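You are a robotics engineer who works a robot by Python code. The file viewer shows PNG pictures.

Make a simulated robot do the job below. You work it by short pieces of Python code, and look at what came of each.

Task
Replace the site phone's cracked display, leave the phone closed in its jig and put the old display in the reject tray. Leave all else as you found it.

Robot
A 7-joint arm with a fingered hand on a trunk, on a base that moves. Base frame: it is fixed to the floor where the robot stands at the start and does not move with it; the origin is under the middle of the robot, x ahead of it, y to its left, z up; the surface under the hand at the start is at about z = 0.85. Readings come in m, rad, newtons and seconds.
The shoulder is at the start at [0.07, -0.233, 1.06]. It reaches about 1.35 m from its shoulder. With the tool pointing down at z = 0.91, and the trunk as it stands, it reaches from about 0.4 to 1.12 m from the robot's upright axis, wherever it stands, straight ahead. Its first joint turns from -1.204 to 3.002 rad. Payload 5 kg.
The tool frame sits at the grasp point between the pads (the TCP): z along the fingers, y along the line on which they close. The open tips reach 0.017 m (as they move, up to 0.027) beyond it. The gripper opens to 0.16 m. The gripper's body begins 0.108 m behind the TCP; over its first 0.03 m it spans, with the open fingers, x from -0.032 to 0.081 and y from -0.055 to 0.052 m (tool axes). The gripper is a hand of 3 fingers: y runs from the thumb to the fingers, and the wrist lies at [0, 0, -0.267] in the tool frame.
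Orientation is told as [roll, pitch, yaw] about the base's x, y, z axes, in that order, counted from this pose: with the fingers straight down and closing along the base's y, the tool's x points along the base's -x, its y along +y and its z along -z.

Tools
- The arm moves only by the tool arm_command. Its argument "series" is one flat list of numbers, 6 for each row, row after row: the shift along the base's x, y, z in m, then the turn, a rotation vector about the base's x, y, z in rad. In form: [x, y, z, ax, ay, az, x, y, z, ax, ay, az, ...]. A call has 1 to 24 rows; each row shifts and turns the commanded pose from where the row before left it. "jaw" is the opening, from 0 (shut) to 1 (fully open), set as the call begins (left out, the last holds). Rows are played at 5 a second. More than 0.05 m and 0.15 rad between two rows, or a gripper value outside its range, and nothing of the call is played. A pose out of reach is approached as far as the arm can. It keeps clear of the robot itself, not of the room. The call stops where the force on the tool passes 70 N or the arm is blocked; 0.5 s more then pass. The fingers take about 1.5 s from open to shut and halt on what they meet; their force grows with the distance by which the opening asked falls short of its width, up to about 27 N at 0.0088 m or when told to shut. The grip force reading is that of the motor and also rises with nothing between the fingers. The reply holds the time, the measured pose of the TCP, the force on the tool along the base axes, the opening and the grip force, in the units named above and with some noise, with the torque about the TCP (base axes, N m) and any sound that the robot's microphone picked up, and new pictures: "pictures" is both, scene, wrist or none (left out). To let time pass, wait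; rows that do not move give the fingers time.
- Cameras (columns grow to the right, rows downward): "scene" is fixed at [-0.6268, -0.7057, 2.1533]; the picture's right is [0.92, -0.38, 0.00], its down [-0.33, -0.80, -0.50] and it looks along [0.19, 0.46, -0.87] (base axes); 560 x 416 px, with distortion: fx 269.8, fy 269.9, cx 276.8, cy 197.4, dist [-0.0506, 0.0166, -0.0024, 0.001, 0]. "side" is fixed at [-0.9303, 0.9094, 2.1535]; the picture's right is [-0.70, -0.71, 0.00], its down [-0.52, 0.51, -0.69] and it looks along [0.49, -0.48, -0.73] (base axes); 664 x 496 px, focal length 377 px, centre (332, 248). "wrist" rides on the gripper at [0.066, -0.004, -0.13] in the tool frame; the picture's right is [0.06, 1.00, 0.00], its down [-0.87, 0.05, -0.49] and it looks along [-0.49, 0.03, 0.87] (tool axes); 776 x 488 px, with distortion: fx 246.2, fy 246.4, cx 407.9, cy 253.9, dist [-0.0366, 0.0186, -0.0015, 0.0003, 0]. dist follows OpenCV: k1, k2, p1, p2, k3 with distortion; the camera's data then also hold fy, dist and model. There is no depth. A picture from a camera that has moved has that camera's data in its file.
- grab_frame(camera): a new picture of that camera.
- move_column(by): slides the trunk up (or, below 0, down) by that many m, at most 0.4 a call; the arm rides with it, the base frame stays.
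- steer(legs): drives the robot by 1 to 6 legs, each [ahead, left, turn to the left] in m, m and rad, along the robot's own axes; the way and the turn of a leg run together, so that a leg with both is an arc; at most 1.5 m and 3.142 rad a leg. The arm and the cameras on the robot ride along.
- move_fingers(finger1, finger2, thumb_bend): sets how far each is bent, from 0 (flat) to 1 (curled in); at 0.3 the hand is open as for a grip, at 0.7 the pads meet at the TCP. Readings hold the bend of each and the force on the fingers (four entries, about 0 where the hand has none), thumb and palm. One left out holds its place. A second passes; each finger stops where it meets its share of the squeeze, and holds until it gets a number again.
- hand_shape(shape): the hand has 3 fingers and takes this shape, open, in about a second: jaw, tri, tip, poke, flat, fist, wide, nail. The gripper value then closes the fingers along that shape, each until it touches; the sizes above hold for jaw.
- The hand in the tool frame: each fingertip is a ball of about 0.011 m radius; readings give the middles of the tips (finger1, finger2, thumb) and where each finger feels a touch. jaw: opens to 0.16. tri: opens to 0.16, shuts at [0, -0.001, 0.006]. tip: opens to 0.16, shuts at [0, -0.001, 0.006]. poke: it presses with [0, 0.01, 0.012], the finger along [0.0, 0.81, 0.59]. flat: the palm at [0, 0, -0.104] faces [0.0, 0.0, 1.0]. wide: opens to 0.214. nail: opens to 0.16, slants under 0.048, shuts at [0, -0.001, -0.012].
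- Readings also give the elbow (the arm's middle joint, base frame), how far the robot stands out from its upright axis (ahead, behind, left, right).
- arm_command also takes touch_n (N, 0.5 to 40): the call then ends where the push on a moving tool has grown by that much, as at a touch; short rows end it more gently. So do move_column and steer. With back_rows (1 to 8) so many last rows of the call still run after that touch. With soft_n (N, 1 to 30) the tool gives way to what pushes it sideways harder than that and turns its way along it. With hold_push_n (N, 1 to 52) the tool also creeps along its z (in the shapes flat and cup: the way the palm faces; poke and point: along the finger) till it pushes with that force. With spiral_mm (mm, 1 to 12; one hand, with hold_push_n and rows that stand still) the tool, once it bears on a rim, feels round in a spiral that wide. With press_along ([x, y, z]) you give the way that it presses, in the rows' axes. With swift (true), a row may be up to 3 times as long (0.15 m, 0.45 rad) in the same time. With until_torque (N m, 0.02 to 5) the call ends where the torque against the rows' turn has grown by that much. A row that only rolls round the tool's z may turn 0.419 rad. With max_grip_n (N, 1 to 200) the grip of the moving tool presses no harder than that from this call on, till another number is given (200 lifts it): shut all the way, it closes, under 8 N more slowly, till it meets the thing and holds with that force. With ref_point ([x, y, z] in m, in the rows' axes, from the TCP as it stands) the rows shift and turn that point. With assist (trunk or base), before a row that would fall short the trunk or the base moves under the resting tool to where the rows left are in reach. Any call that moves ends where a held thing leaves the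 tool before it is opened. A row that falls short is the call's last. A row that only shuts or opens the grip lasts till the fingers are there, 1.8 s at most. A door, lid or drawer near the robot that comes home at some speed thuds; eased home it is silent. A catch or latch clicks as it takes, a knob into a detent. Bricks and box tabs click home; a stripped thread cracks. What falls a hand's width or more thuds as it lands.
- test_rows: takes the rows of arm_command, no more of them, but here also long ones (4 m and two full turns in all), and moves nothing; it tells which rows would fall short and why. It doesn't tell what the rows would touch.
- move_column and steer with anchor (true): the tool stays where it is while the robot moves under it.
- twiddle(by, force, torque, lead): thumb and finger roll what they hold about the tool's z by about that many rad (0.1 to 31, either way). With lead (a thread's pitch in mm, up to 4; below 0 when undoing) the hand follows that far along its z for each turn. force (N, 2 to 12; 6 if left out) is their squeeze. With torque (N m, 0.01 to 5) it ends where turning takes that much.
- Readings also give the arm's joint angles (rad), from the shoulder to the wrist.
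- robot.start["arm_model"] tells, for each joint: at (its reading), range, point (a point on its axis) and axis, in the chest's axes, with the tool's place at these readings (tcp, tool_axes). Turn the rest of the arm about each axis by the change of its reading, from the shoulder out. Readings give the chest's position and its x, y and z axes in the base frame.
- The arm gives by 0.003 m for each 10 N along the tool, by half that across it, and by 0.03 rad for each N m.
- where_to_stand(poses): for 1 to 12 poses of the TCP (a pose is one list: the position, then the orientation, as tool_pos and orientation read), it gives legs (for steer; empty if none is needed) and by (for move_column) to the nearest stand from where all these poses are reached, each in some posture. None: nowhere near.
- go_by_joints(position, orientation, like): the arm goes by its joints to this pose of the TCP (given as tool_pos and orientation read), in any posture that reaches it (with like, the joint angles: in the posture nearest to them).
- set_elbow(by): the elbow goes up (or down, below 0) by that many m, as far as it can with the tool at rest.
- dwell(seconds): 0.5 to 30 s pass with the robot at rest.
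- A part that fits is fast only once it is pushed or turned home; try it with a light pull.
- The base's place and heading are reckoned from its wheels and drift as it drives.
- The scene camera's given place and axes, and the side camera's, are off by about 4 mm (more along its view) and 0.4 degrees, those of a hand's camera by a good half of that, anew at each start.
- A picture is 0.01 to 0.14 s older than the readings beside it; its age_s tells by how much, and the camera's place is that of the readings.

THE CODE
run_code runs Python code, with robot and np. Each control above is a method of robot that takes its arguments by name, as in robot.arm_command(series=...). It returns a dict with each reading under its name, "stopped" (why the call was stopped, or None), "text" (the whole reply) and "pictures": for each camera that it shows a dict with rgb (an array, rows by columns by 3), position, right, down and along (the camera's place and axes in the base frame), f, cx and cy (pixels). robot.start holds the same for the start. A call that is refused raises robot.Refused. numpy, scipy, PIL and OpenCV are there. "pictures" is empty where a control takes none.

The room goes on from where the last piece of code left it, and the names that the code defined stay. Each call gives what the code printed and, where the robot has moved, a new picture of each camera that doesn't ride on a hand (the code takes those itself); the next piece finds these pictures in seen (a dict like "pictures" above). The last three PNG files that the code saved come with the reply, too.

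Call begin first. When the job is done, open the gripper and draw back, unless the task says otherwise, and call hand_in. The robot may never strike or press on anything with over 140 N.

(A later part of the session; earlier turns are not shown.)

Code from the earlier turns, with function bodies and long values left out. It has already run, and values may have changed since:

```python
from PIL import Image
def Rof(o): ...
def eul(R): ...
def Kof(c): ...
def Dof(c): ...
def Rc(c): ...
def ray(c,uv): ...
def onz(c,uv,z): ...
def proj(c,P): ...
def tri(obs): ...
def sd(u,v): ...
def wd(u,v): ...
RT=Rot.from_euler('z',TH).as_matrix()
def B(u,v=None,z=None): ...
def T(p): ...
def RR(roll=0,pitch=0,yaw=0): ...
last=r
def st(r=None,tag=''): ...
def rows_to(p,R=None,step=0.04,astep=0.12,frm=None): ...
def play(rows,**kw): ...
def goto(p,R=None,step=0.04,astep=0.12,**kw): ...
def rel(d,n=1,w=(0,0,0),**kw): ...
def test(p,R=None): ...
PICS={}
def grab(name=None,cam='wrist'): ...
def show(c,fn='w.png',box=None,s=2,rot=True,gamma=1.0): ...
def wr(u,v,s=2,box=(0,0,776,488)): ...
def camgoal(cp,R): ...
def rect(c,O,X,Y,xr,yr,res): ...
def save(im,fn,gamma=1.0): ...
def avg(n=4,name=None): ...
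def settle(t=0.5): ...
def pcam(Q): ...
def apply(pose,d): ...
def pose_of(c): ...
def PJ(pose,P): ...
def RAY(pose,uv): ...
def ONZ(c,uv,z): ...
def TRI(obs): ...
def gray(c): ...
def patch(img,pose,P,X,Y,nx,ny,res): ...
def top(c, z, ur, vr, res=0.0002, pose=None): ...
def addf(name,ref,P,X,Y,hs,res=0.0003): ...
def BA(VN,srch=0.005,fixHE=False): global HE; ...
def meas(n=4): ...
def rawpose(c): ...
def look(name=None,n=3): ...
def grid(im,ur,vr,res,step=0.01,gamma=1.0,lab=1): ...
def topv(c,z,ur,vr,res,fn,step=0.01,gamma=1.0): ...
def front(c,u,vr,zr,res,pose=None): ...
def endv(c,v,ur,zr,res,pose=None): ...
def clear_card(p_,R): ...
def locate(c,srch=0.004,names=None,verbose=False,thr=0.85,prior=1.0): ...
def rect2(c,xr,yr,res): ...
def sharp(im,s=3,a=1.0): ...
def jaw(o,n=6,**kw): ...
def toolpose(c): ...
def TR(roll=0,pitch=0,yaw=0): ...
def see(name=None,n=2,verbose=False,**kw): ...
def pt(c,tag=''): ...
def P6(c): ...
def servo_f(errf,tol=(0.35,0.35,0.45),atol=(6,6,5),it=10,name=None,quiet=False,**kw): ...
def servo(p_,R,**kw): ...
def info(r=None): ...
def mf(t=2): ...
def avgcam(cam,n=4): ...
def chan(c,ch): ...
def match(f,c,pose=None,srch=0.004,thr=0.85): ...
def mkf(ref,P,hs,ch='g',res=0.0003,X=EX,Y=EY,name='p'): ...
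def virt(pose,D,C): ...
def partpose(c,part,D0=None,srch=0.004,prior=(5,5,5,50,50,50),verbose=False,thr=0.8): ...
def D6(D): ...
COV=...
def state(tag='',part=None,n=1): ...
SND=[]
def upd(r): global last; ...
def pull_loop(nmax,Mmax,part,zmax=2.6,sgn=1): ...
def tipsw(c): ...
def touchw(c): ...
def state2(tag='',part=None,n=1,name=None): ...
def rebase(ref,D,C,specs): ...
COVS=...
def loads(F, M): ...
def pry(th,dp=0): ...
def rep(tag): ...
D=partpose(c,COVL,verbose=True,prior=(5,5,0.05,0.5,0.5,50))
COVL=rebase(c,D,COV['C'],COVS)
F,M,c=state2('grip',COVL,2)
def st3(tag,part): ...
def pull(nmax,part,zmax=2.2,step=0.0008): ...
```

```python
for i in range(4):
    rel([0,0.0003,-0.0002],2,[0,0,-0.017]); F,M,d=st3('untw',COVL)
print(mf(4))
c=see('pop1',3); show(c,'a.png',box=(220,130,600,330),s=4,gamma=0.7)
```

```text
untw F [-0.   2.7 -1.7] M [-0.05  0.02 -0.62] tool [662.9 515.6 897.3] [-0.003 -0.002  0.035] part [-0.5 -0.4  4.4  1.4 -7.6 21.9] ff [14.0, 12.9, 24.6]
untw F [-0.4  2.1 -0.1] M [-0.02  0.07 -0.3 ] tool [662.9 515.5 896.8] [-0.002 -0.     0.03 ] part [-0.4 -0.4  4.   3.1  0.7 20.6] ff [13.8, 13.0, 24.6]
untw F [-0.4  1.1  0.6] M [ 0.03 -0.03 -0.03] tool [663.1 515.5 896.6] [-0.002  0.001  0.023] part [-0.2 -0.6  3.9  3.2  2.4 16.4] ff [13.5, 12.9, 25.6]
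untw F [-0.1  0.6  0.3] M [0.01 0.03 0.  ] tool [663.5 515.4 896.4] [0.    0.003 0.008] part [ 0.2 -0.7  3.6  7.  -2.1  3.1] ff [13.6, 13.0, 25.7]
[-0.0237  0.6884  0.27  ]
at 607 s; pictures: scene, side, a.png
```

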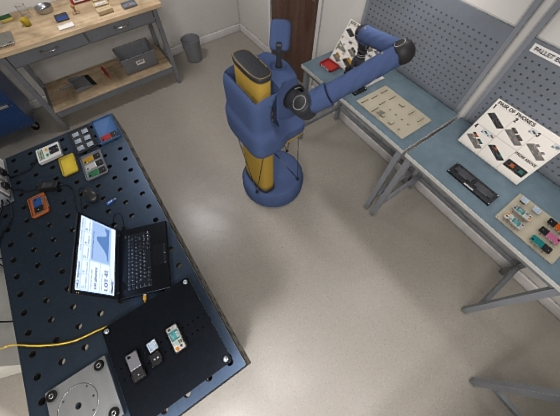

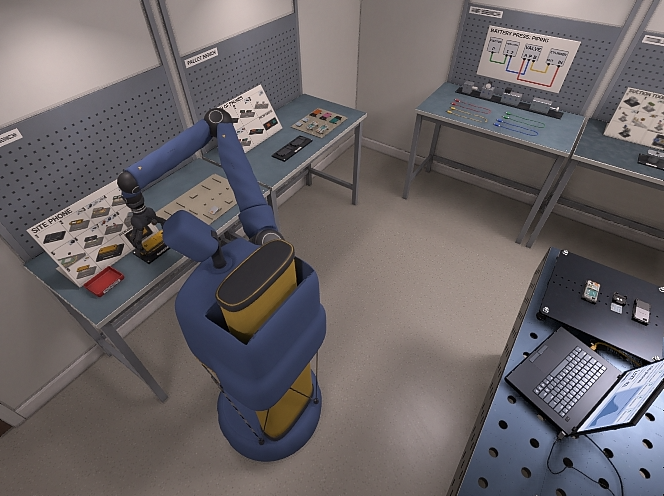

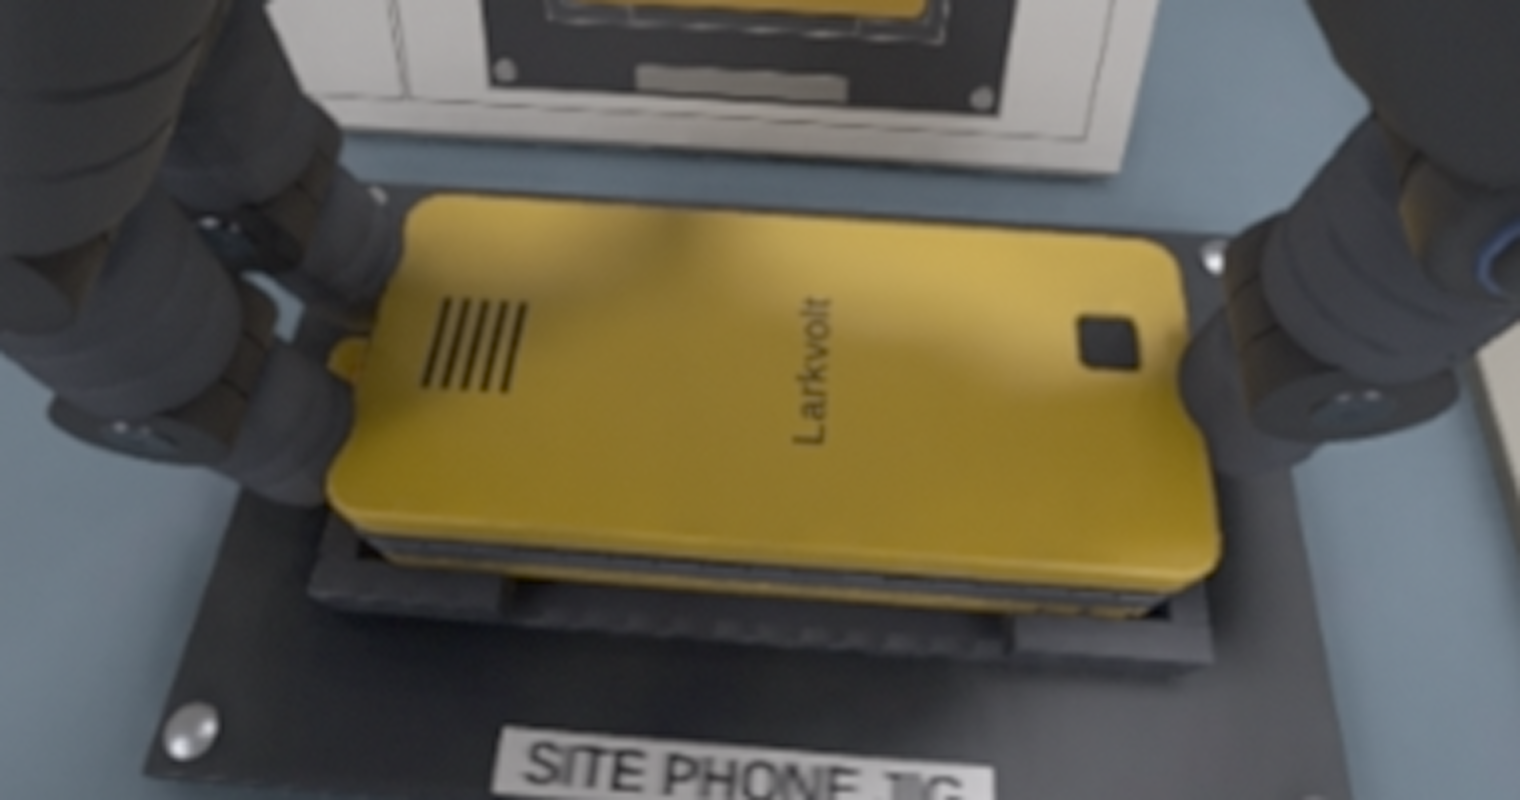

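```python
rel([0,0,0.008],8); print(mf(3)); rel([0,0,0.04],8); print(mf(3))
c=see('cov_hand',3); show(c,'a.png',box=(220,60,600,330),s=4,gamma=0.7)
m8=PICS['m8']; bx=(240,100,600,370)
for nm,uvw,vv in [('keypad blk near-left top',(1250,834),0.1005),('bottom',(1245,885),0.1005)]:
    o,d=RAY(pose_of(m8),wr(*uvw,4,bx)); print(nm,o+d*(0.593-o[0])/d[0])
for k in ('m4','m5','m6','m7','m8','m10','m11','mat1'): locate(PICS[k]); print(k,PICS[k]['nloc'])
ims=[grid(top(PICS[k],0.861,(0.76,0.86),(-0.03,0.09),0.0002),(0.76,0.86),(-0.03,0.09),0.0002) for k in ('m10','m11','mat1')]
ims2=[grid(top(PICS[k],0.861,(0.66,0.85),(0.235,0.355),0.0002),(0.66,0.85),(0.235,0.355),0.0002) for k in ('m2','m3','m9')]
Image.fromarray(np.vstack([np.hstack(ims),np.hstack(ims2)[:,:np.hstack(ims).shape[1]]])).save('b.png')
```

```text
[ 0.0963  0.0723 -0.19  ]
[ 0.0075 -0.1138 -0.18  ]
keypad blk near-left top [0.593  0.1024 0.869 ]
bottom [0.593  0.1013 0.8603]
m4 4
m5 5
m6 3
m7 1
m8 13
m10 5
m11 0
mat1 0
at 617 s; pictures: scene, side, a.png, b.png
```

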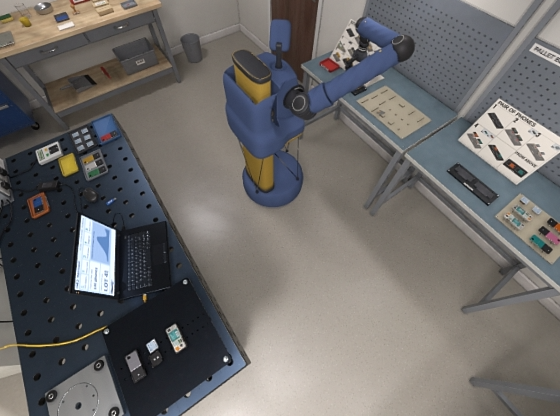

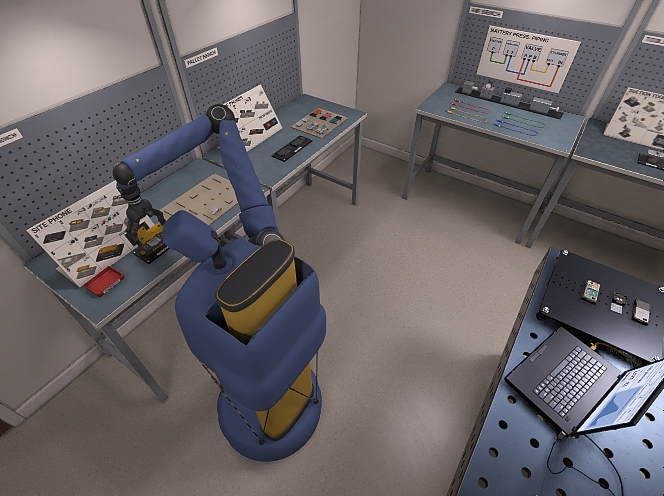

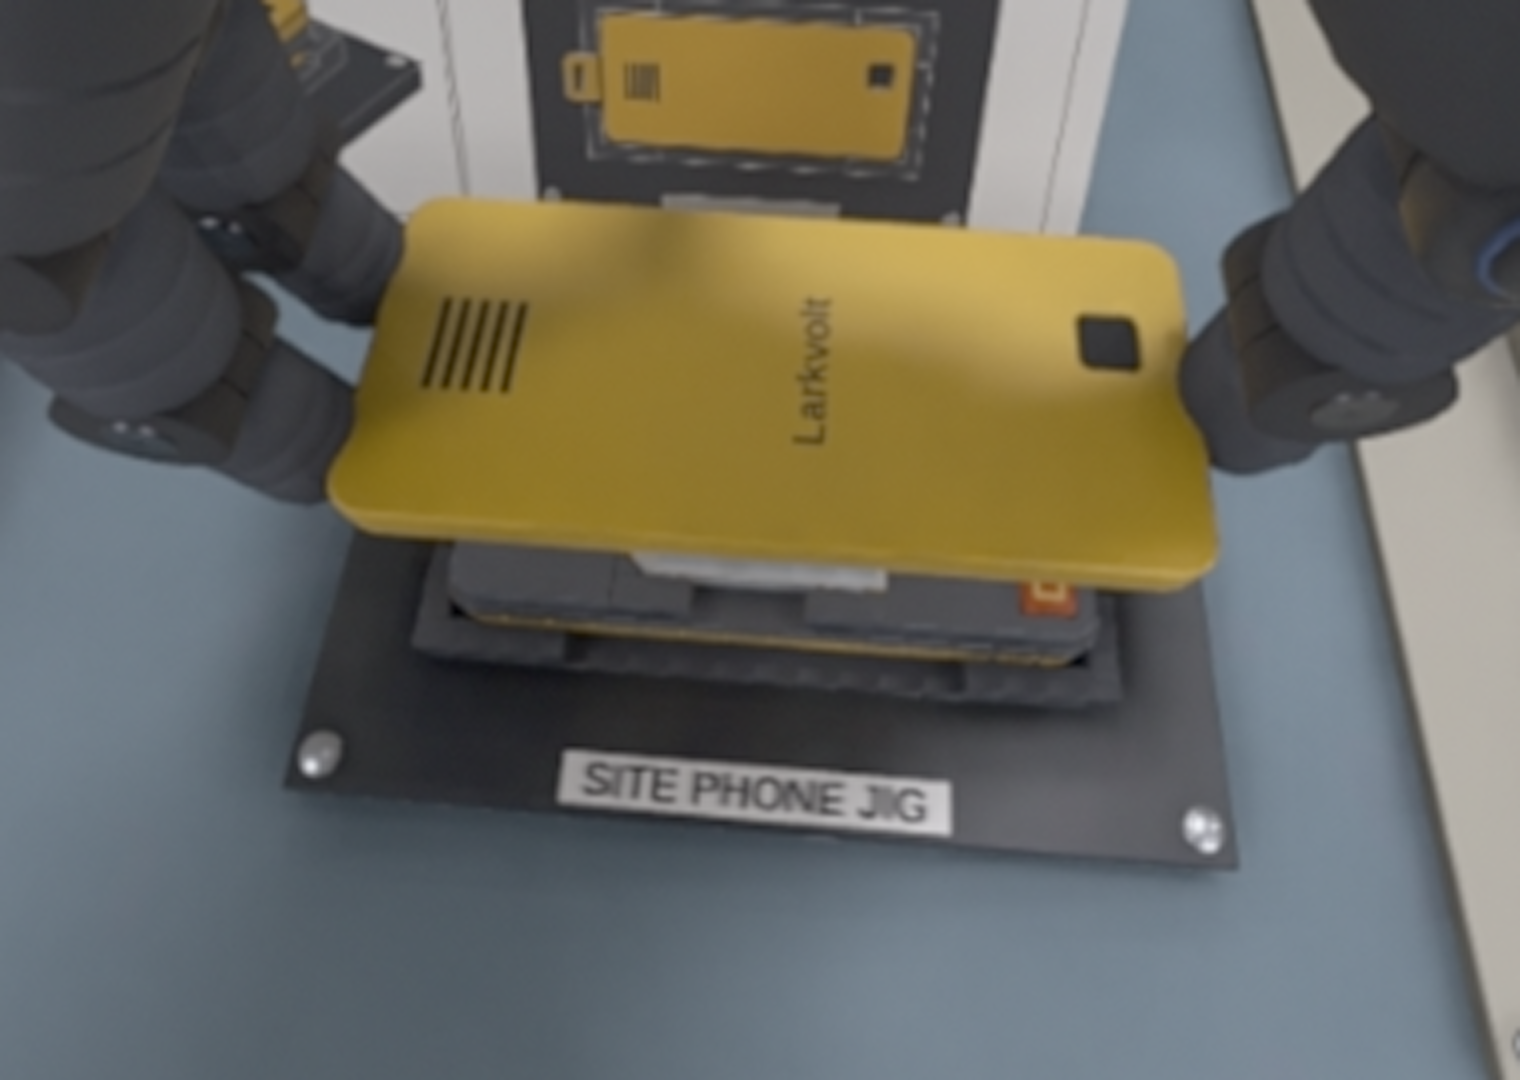

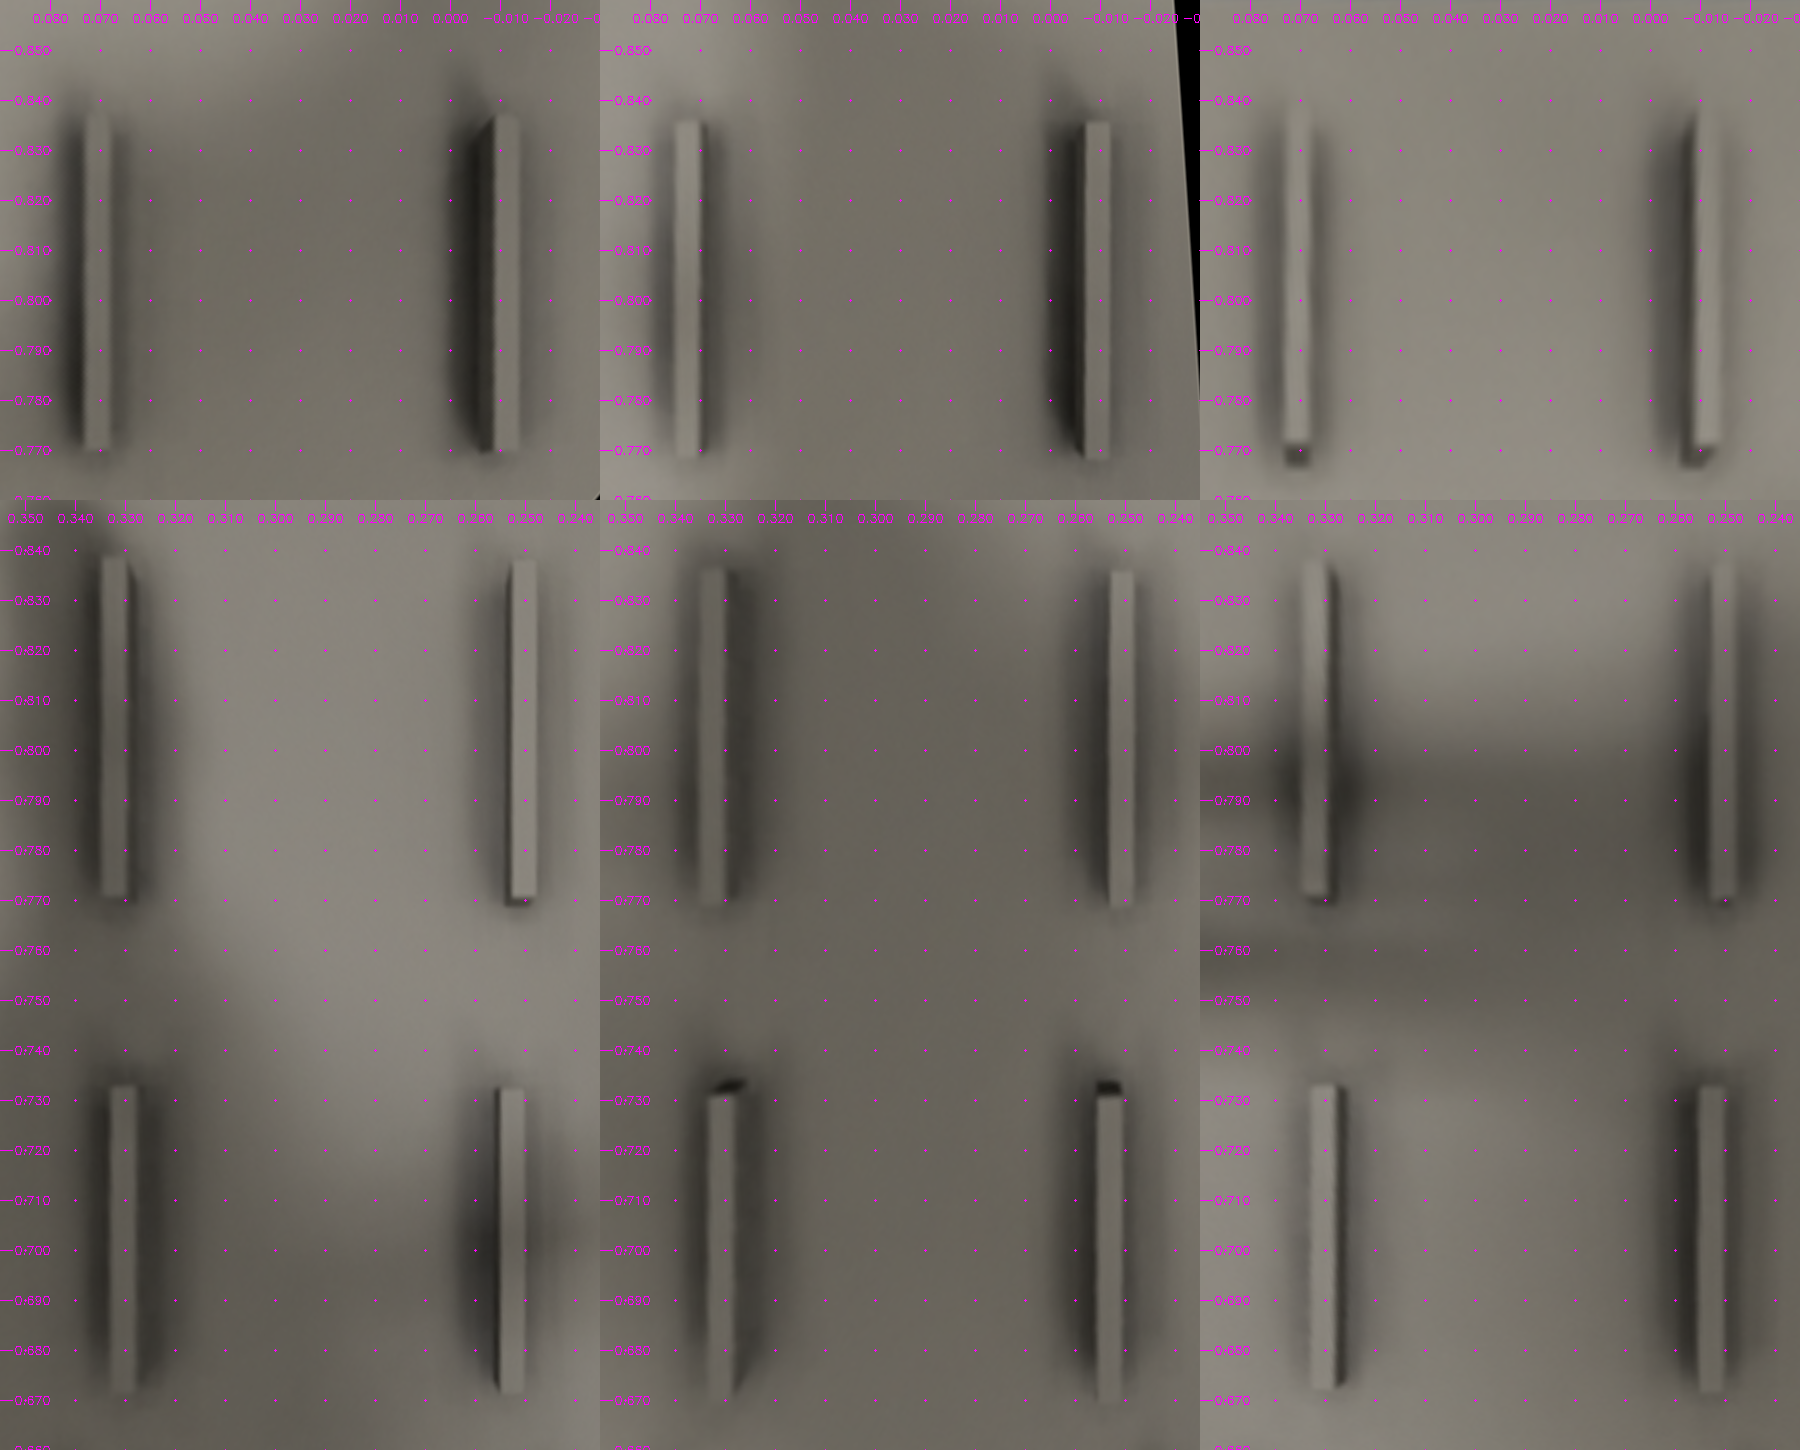

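```python
R_L=TR(0,0,0.003)
jaw(0.0,3,max_grip_n=12)
goto([0.66,0.25,0.95],RT@R_L,step=0.025); print(test([0.8025,0.0305,0.88],RT@R_L)[:200])
goto([0.8025,0.0305,0.92],RT@R_L,step=0.025); st(); print(last['joint angles'])
servo([0.8025,0.0305,0.885],R_L,tol=(1,1,1.5),atol=(7,7,8),it=4,quiet=True)
r=rel([0,0,-0.02],24,touch_n=2); info(); print(mf())
c=see('cov_down',2); pt(c); show(c,'a.png',box=(220,60,600,330),s=4,gamma=0.7)
```

```text
every row is in reach
fingertips at the last pose, as now bent (base frame): [[0.752, 0.256, 0.873], [0.782, 0.262, 0.872], [0.796, 0.117, 0.874]]
 t 623.4 pos [0.8025 0.0288 0.9198] o [0.001 0.004 0.002] F [ 0.3 -0.1  0.1] M [ 0.01 -0.02  0.03] op 0.1218 g 12.2 ff [6.3, 5.1, 0.1, 0.0, 11.5, 0.1]  
[2.372, 0.829, -2.477, 1.44, -1.391, 0.531, 0.421]
  it 2 err mm [-0.58 -0.78 -1.18] mrad [ 1.1 -3.6  3.4] n 0 F [-0.4  0.1  0.5]
   F [0.4 0.1 1.1] M [-0.04 -0.01 -0.01] op 0.1219 g 12.6 ff [6.5, 5.3, 0.1, 0.0, 11.6, 0.1] touch [[0.0148, 0.0623, 0.0061], [-0.015, 0.0628, 0.0077], [-0.0001, -0.0647, 0.0041]] z 0.8764 STOP stopped in row 15: the force on the tool changed by as much as was asked; the commanded pose now lies on the row's line, as far along as the tool got 
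[-0.1494 -0.133   0.33  ]
 vis [802.31  32.04 875.57] [-0.0017  0.003  -1.5711] n 0 F [ 0.6  0.2 -0.3] M [-0.03 -0.   -0.02] op 0.1219 g 12.0 [6.4, 5.3, 0.0, 0.0, 11.7, 0.0]
at 633 s; pictures: scene, side, a.png
```

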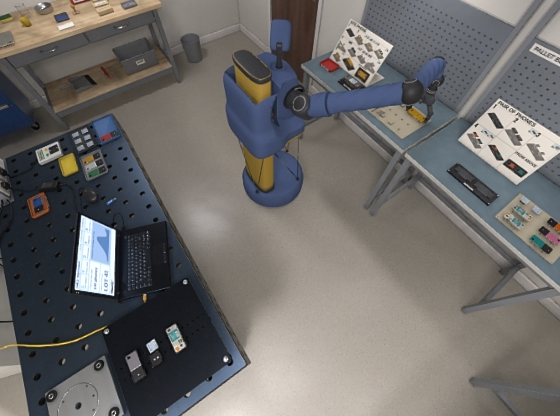

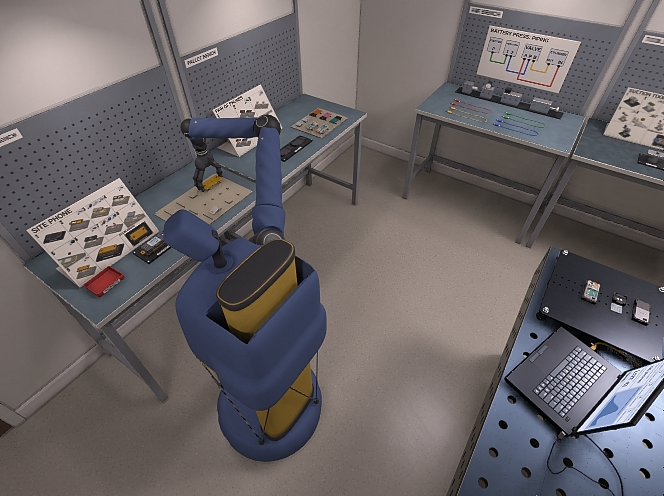

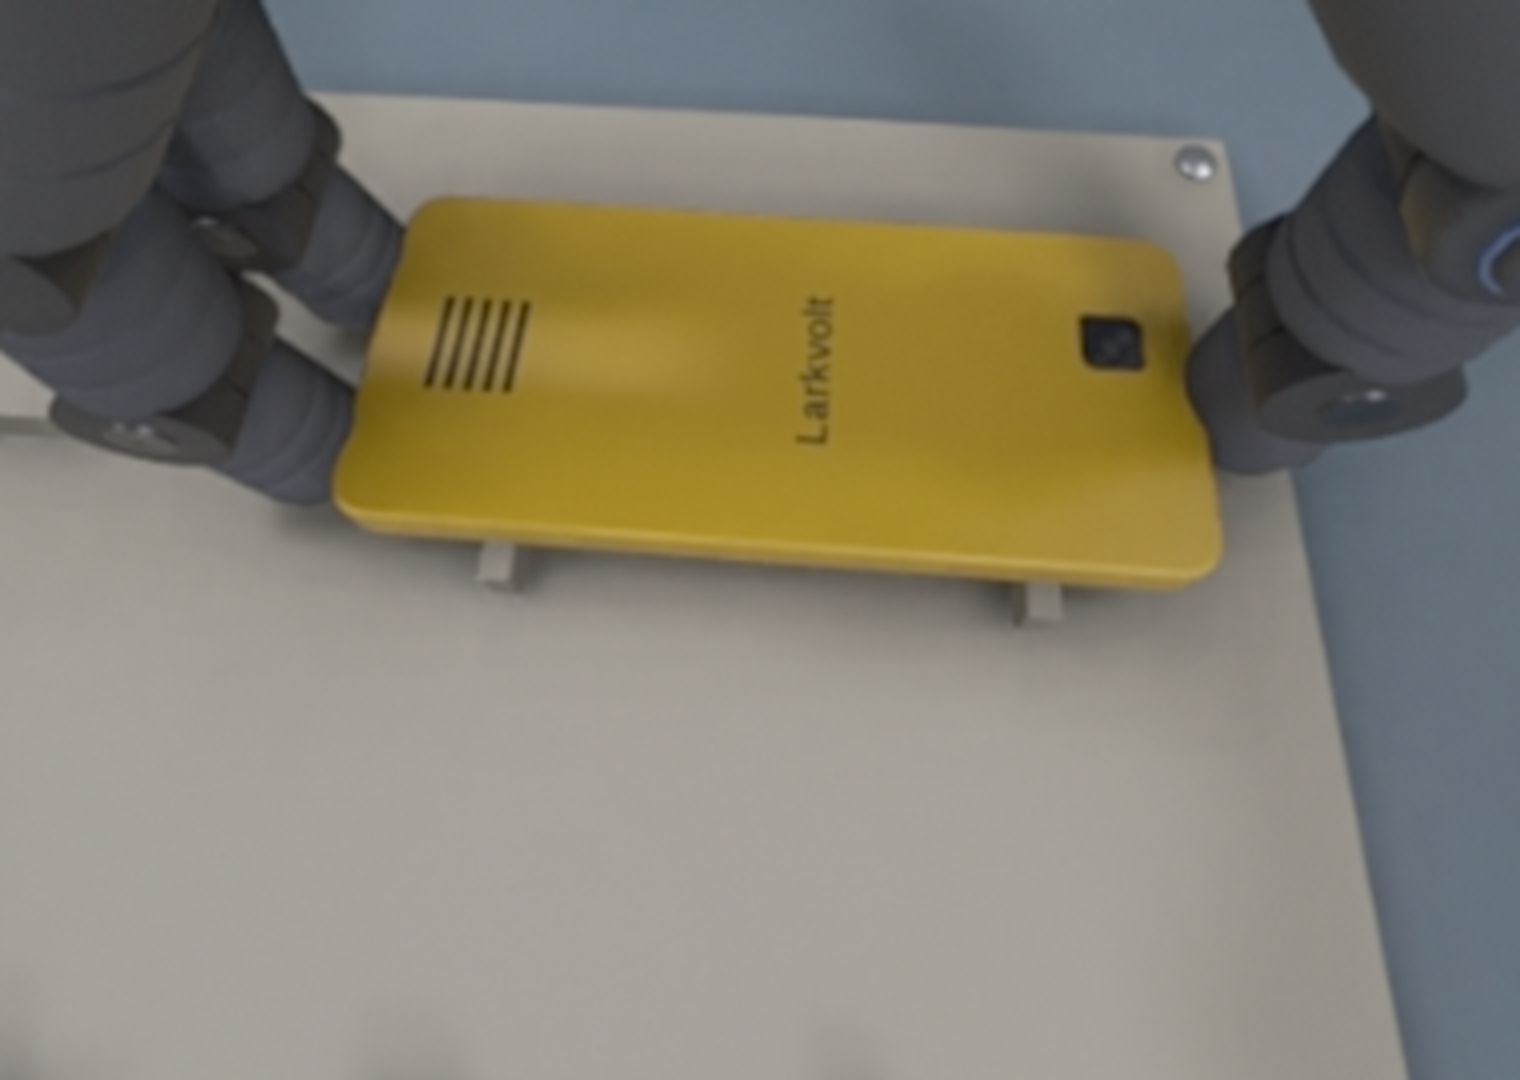

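```python
def shiftD(t): return (np.eye(3),np.array(t,float))
Dc0=shiftD([0.8025-0.6623,0.032-0.516,-0.017])
partpose(c,COVL,Dc0,verbose=True,srch=0.006)
jaw(0.14); c=see('cov_rest',3); pt(c); Dc=partpose(c,COVL,Dc0,verbose=True,srch=0.006)
rel([0,0,0.07],7); upd(robot.hand_shape(shape='wide'))
goto([0.67,0.28,0.97],RR(0,0,0))
for i,(p_,o) in enumerate([([0.69,0.516,0.925],(0,0,0)),([0.66,0.516,0.925],(0,-0.75,0)),([0.64,0.50,0.945],(0,0,0.8)),([0.645,0.50,0.935],(0,0,1.57)),([0.645,0.57,0.935],(0,0,1.57))]):
    goto(p_,RR(*o)); c=see(f'o{i}',4,verbose=True)
topv(PICS['o0'],0.888,(0.625,0.70),(0.445,0.60),0.0001,'a.png',0.005,0.65)
topv(PICS['o4'],0.888,(0.625,0.70),(0.445,0.60),0.0001,'b.png',0.005,0.65)
show(PICS['o1'],'c.png',box=(270,90,570,270),s=5,gamma=0.65)
```

```text
part [ 139.78 -484.7   -19.8    -1.31    5.8    -3.9 ] feat [2, 4, 5, 6] err [0.72 0.07 0.05 0.13] sd [0.07 0.09 0.15 7.36 6.38 2.27]
 vis [802.32  32.07 875.47] [-0.0015  0.003  -1.5711] n 0 F [ 0.2 -0.5 -0.3] M [ 0.01 -0.01  0.  ] op 0.138 g 0.0 [0.0, 0.1, 0.0, 0.0, 0.0, 0.0]
  part [ 139.87 -484.68  -19.65   -3.08    1.31   -5.32] feat [2, 4, 5, 6, 7] err [0.43 0.04 0.03 0.26 0.95] sd [0.06 0.06 0.11 3.92 4.01 1.43]
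loc n 31 med 0.2 d [-0.34 -0.95 -0.39 -1.07  0.89  1.09] sd [0.08 0.14 0.06 0.63 0.35 0.21] ['card', 'lab', 'sFL', 'sFR', 'sNL', 'sNR']
loc n 55 med 0.08 d [ 0.65 -0.95 -0.23  0.13 -1.27 -0.63] sd [0.12 0.15 0.1  0.54 0.4  0.21] ['card', 'lab', 'sFL', 'sFR']
loc n 27 med 0.13 d [-0.18 -0.2   0.35 -1.27  0.89 -1.98] sd [0.21 0.18 0.1  0.68 0.84 0.35] ['card', 'lab', 'sFL', 'sFR', 'sNL', 'sNR']
loc n 26 med 0.25 d [ 0.59 -0.39  0.06 -0.7  -0.04 -1.59] sd [0.19 0.09 0.07 0.38 0.78 0.37] ['card', 'lab', 'sFL', 'sFR', 'sNL', 'sNR']
loc n 26 med 0.13 d [-0.31 -0.19 -0.03  0.44 -0.07  0.51] sd [0.11 0.12 0.08 0.36 0.57 0.4 ] ['card', 'lab', 'sFL', 'sNL']
at 652 s; pictures: scene, side, a.png, b.png, c.png
```

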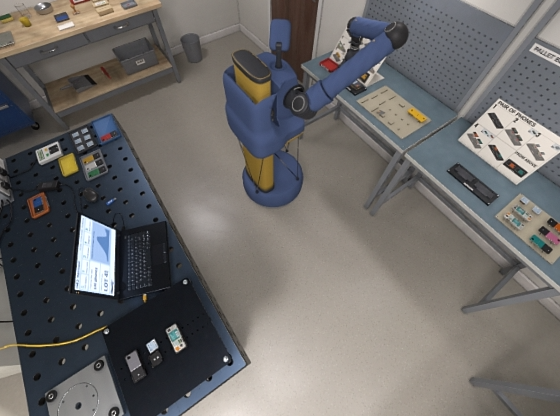

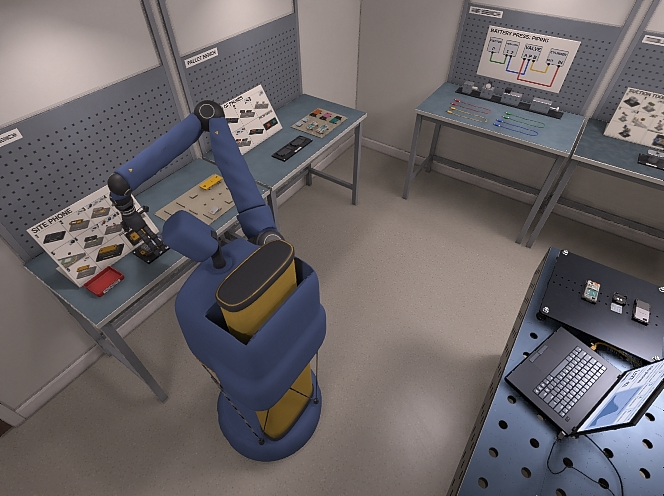

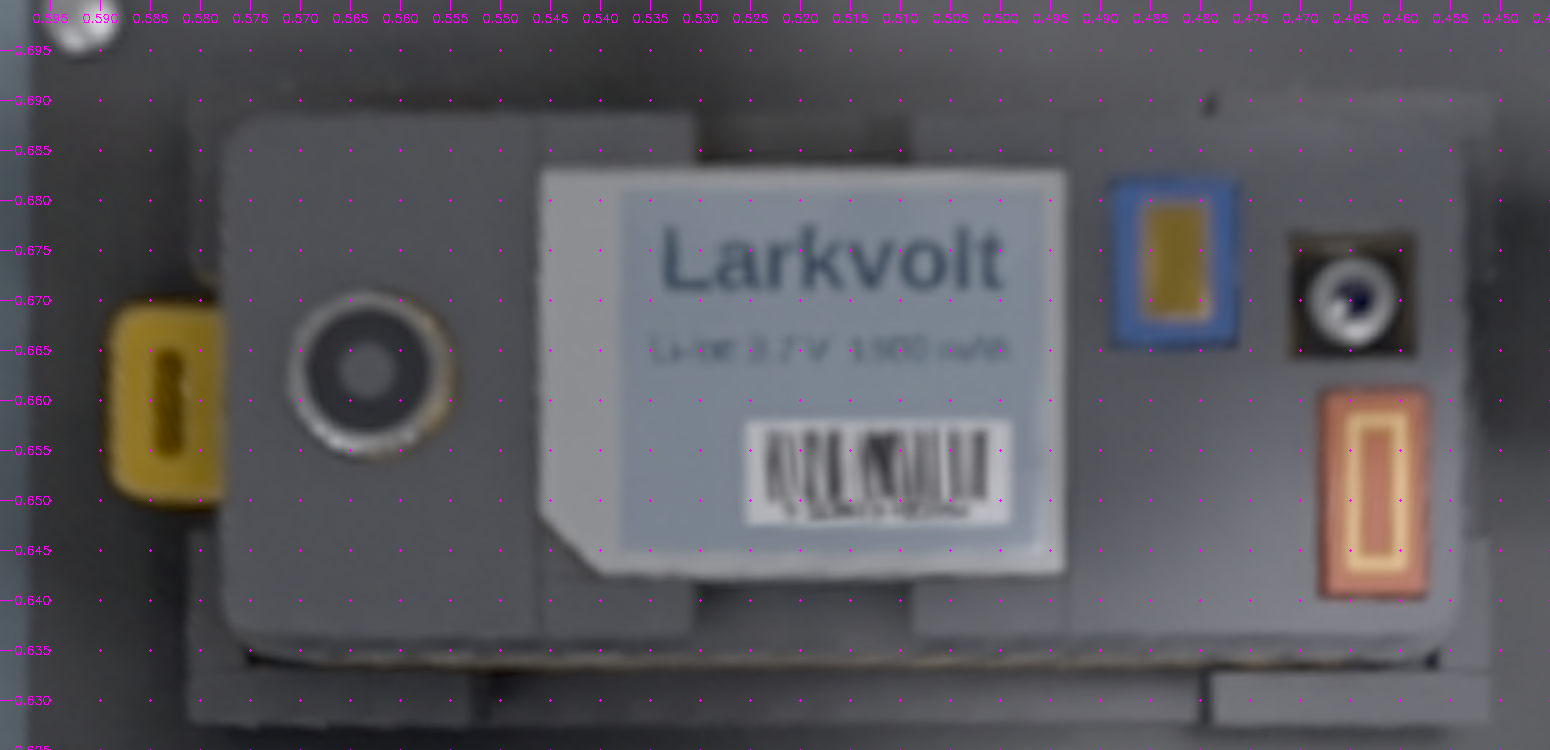

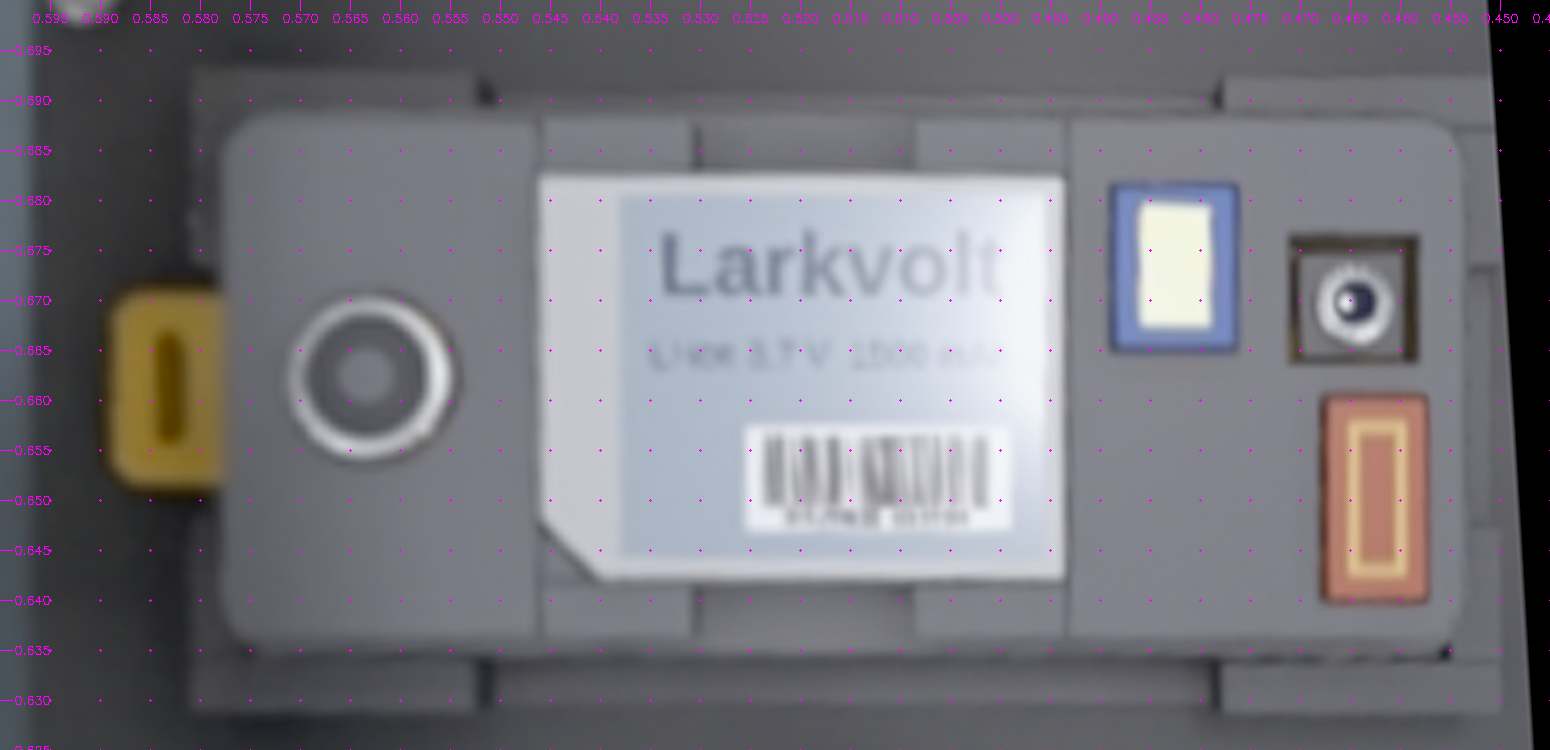

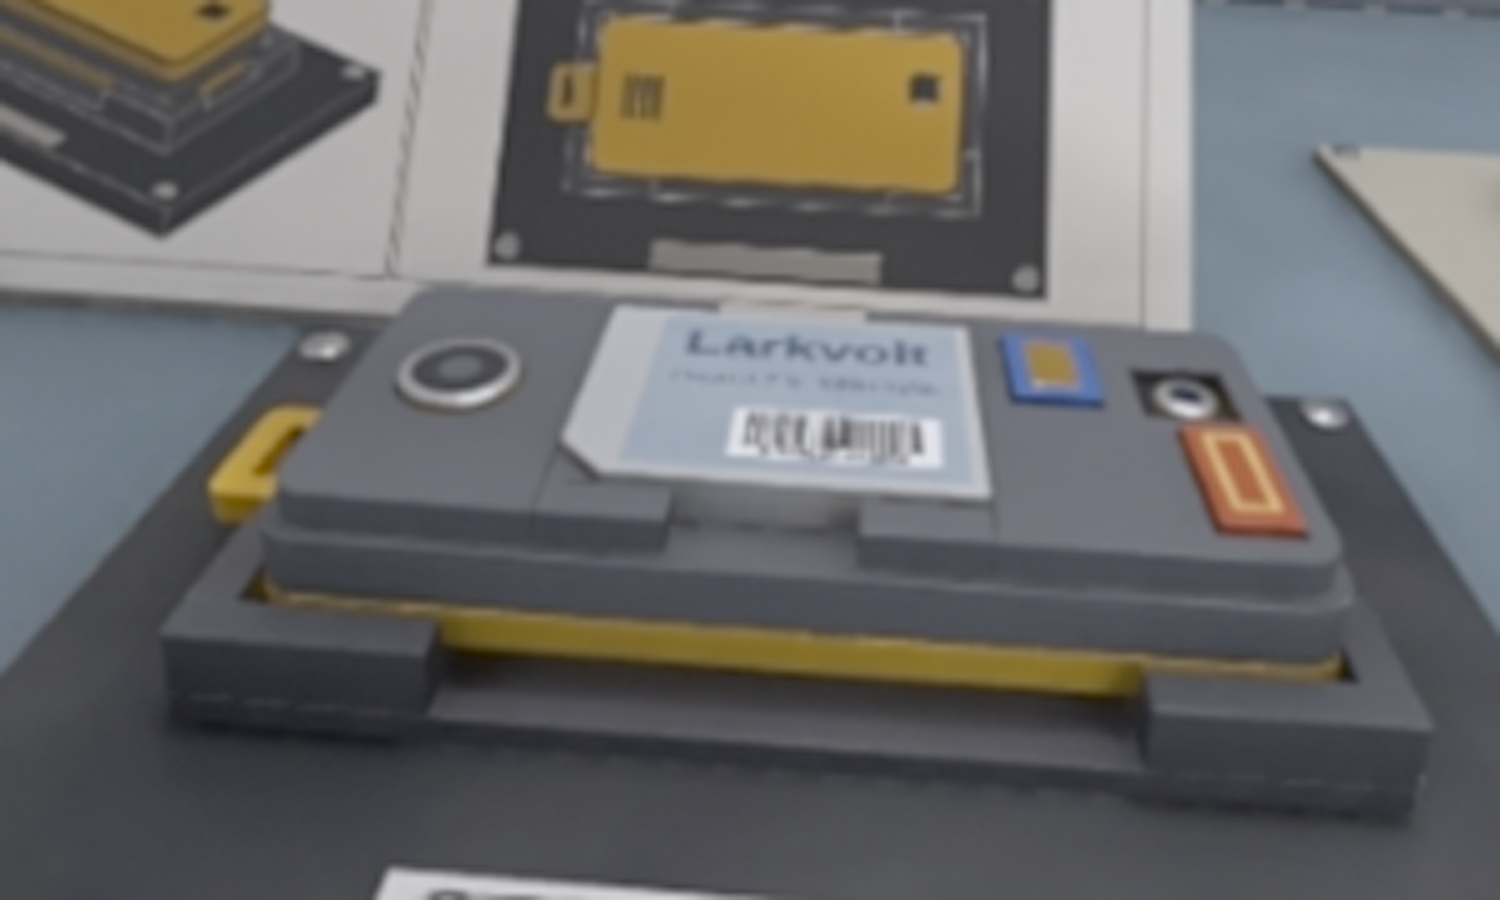

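```python
def trif(ref,P,hs,views,ch='g',thr=0.8,srch=0.003):
    P=np.array(P,float); uv0=PJ(pose_of(ref),P)
    for it in range(3):
        f=mkf(ref,P,hs,ch); obs=[(ref,uv0)]
        for v in views:
            if v is ref: continue
            m=match(f,v,srch=srch,thr=thr)
            if m: obs.append((v,m[0]))
        if len(obs)<2: print('no match',P); return P
        P,e=TRI(obs)
    print(np.round(P*1e3,2),e); return P
OV=[PICS[f'o{i}'] for i in range(5)]
MIDP=[]
for P,hs in [((0.663,0.5632,0.889),0.010),((0.6745,0.528,0.889),0.006),((0.6745,0.506,0.889),0.006),((0.653,0.522,0.889),0.006),((0.653,0.502,0.889),0.006),((0.6735,0.4825,0.889),0.009),((0.656,0.4625,0.889),0.006),((0.645,0.4625,0.889),0.006),((0.646,0.543,0.889),0.005),((0.682,0.545,0.889),0.004)]:
    MIDP.append((trif(OV[0],P,hs,OV),hs))
print('camera lens'); CAMP=trif(OV[0],(0.670,0.4645,0.887),0.004,OV)
zr=(0.865,0.895);vr=(0.445,0.59)
a=grid(front(PICS['o1'],0.6350,vr,zr,0.0001),zr,vr,0.0001,0.005,0.6)
b=grid(front(PICS['o1'],0.6365,vr,zr,0.0001),zr,vr,0.0001,0.005,0.6)
Image.fromarray(np.vstack([a,b])).save('a.png')
```

```text
[662.97 562.89 889.98] [0.3  0.16 0.07]
[674.21 527.89 889.98] [0.01 0.18 0.21 0.14 0.28]
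[674.25 506.03 889.98] [0.05 0.08 0.05 0.02]
[652.79 522.01 890.04] [0.14 0.35 0.31 0.18 0.45]
[652.92 501.95 889.88] [0.18 0.23 0.26]
[673.23 482.46 889.9 ] [0.28 0.27]
[655.78 462.5  889.91] [0.43 0.12 0.3  0.16 0.65]
[644.8  462.48 889.61] [0.42 0.24 0.29 0.11 0.68]
[646.05 542.86 889.87] [0.27 0.23 0.33 0.26 0.45]
[681.55 544.96 889.97] [0.29 0.2  0.18 0.12 0.43]
camera lens
[669.56 464.63 887.8 ] [0.38 0.18 0.6 ]
at 652 s; pictures: a.png
```

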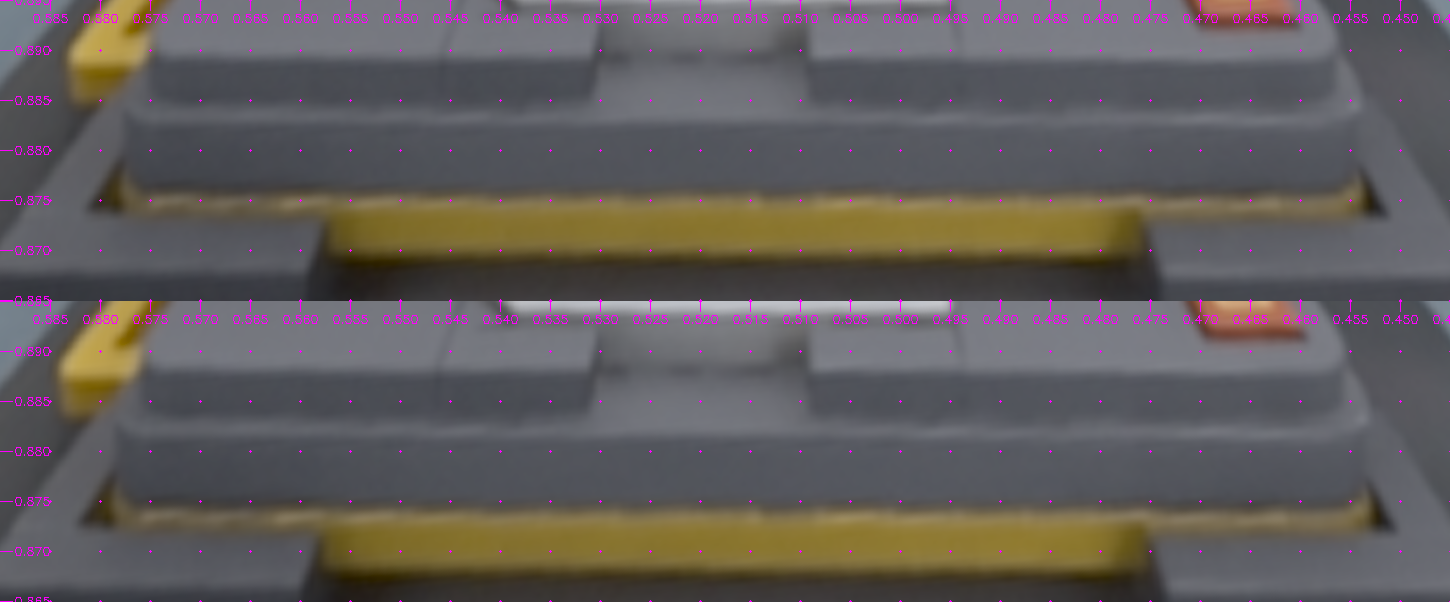

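```python
goto([0.64,0.52,0.97],RR(0,0,0.8)); upd(robot.hand_shape(shape='jaw')); jaw(0.14)
goto([0.6625,0.516,0.93],RT@R_L)
RM=TR(0.02,0,0.003)
servo([0.6625,0.5158,0.905],RM,quiet=True,tol=(.6,.6,1))
r=rel([0,0,-0.011],8,touch_n=3); 
c=servo([0.6625,0.5158,0.8908],RM,quiet=True,tol=(.4,.5,.4))
c=see('mid_open',4); pt(c)
MID=dict(C=np.array([0.6623,0.516,0.876]),F=[mkf(c,P,hs) for P,hs in MIDP])
MID0=dict(C=MID['C'],F=[mkf(OV[0],P,hs) for P,hs in MIDP])
partpose(c,MID0,verbose=True)
jaw(0.0,10,max_grip_n=15); F,M,c=state2('grip',MID,2); print(last['opening'],last['grasp_force'])
show(c,'a.png',box=(220,130,600,330),s=4,gamma=0.7)
```

```text
it 2 err mm [-0.58  0.16  0.25] mrad [ 5.6 -5.8 -1. ] n 24 F [ 0.1 -0.6  0. ]
  it 1 err mm [ 0.06  0.09 -0.39] mrad [-2.4 -2.8 -1. ] n 23 F [-0.2 -1.1 -0.5]
 vis [662.45 515.73 891.2 ] [ 0.0224  0.0028 -1.5668] n 23 F [-0.4  0.3  0. ] M [-0.03  0.02  0.01] op 0.1389 g 0.1 [0.0, 0.1, 0.1, 0.0, 0.0, 0.1]
  part [ 0.08 -0.09  0.06  2.46  3.51  1.18] feat [0, 1, 2, 3, 4, 6, 7, 8, 9] err [0.06 0.12 0.19 0.15 0.19 0.05 0.02 0.27 0.03] sd [0.1  0.04 0.1  3.85 5.86 1.62]
grip F [0.1 2.2 3.9] M [ 0.    0.   -0.03] tool [662.4 516.3 892.6] [0.023 0.001 0.004] part [ 0.1 -0.1 -0.2  2.4 -1.2 -2.4] ff [7.8, 7.7, 12.9] 
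      tips [[647.9, 585.8, 889.1], [677.0, 585.8, 889.3], [663.0, 443.9, 887.4]] touch [[646.9, 578.2, 885.6], [676.2, 578.4, 884.9], [663.3, 451.8, 883.4]]
0.1179 15.3
at 671 s; pictures: scene, side, a.png
```

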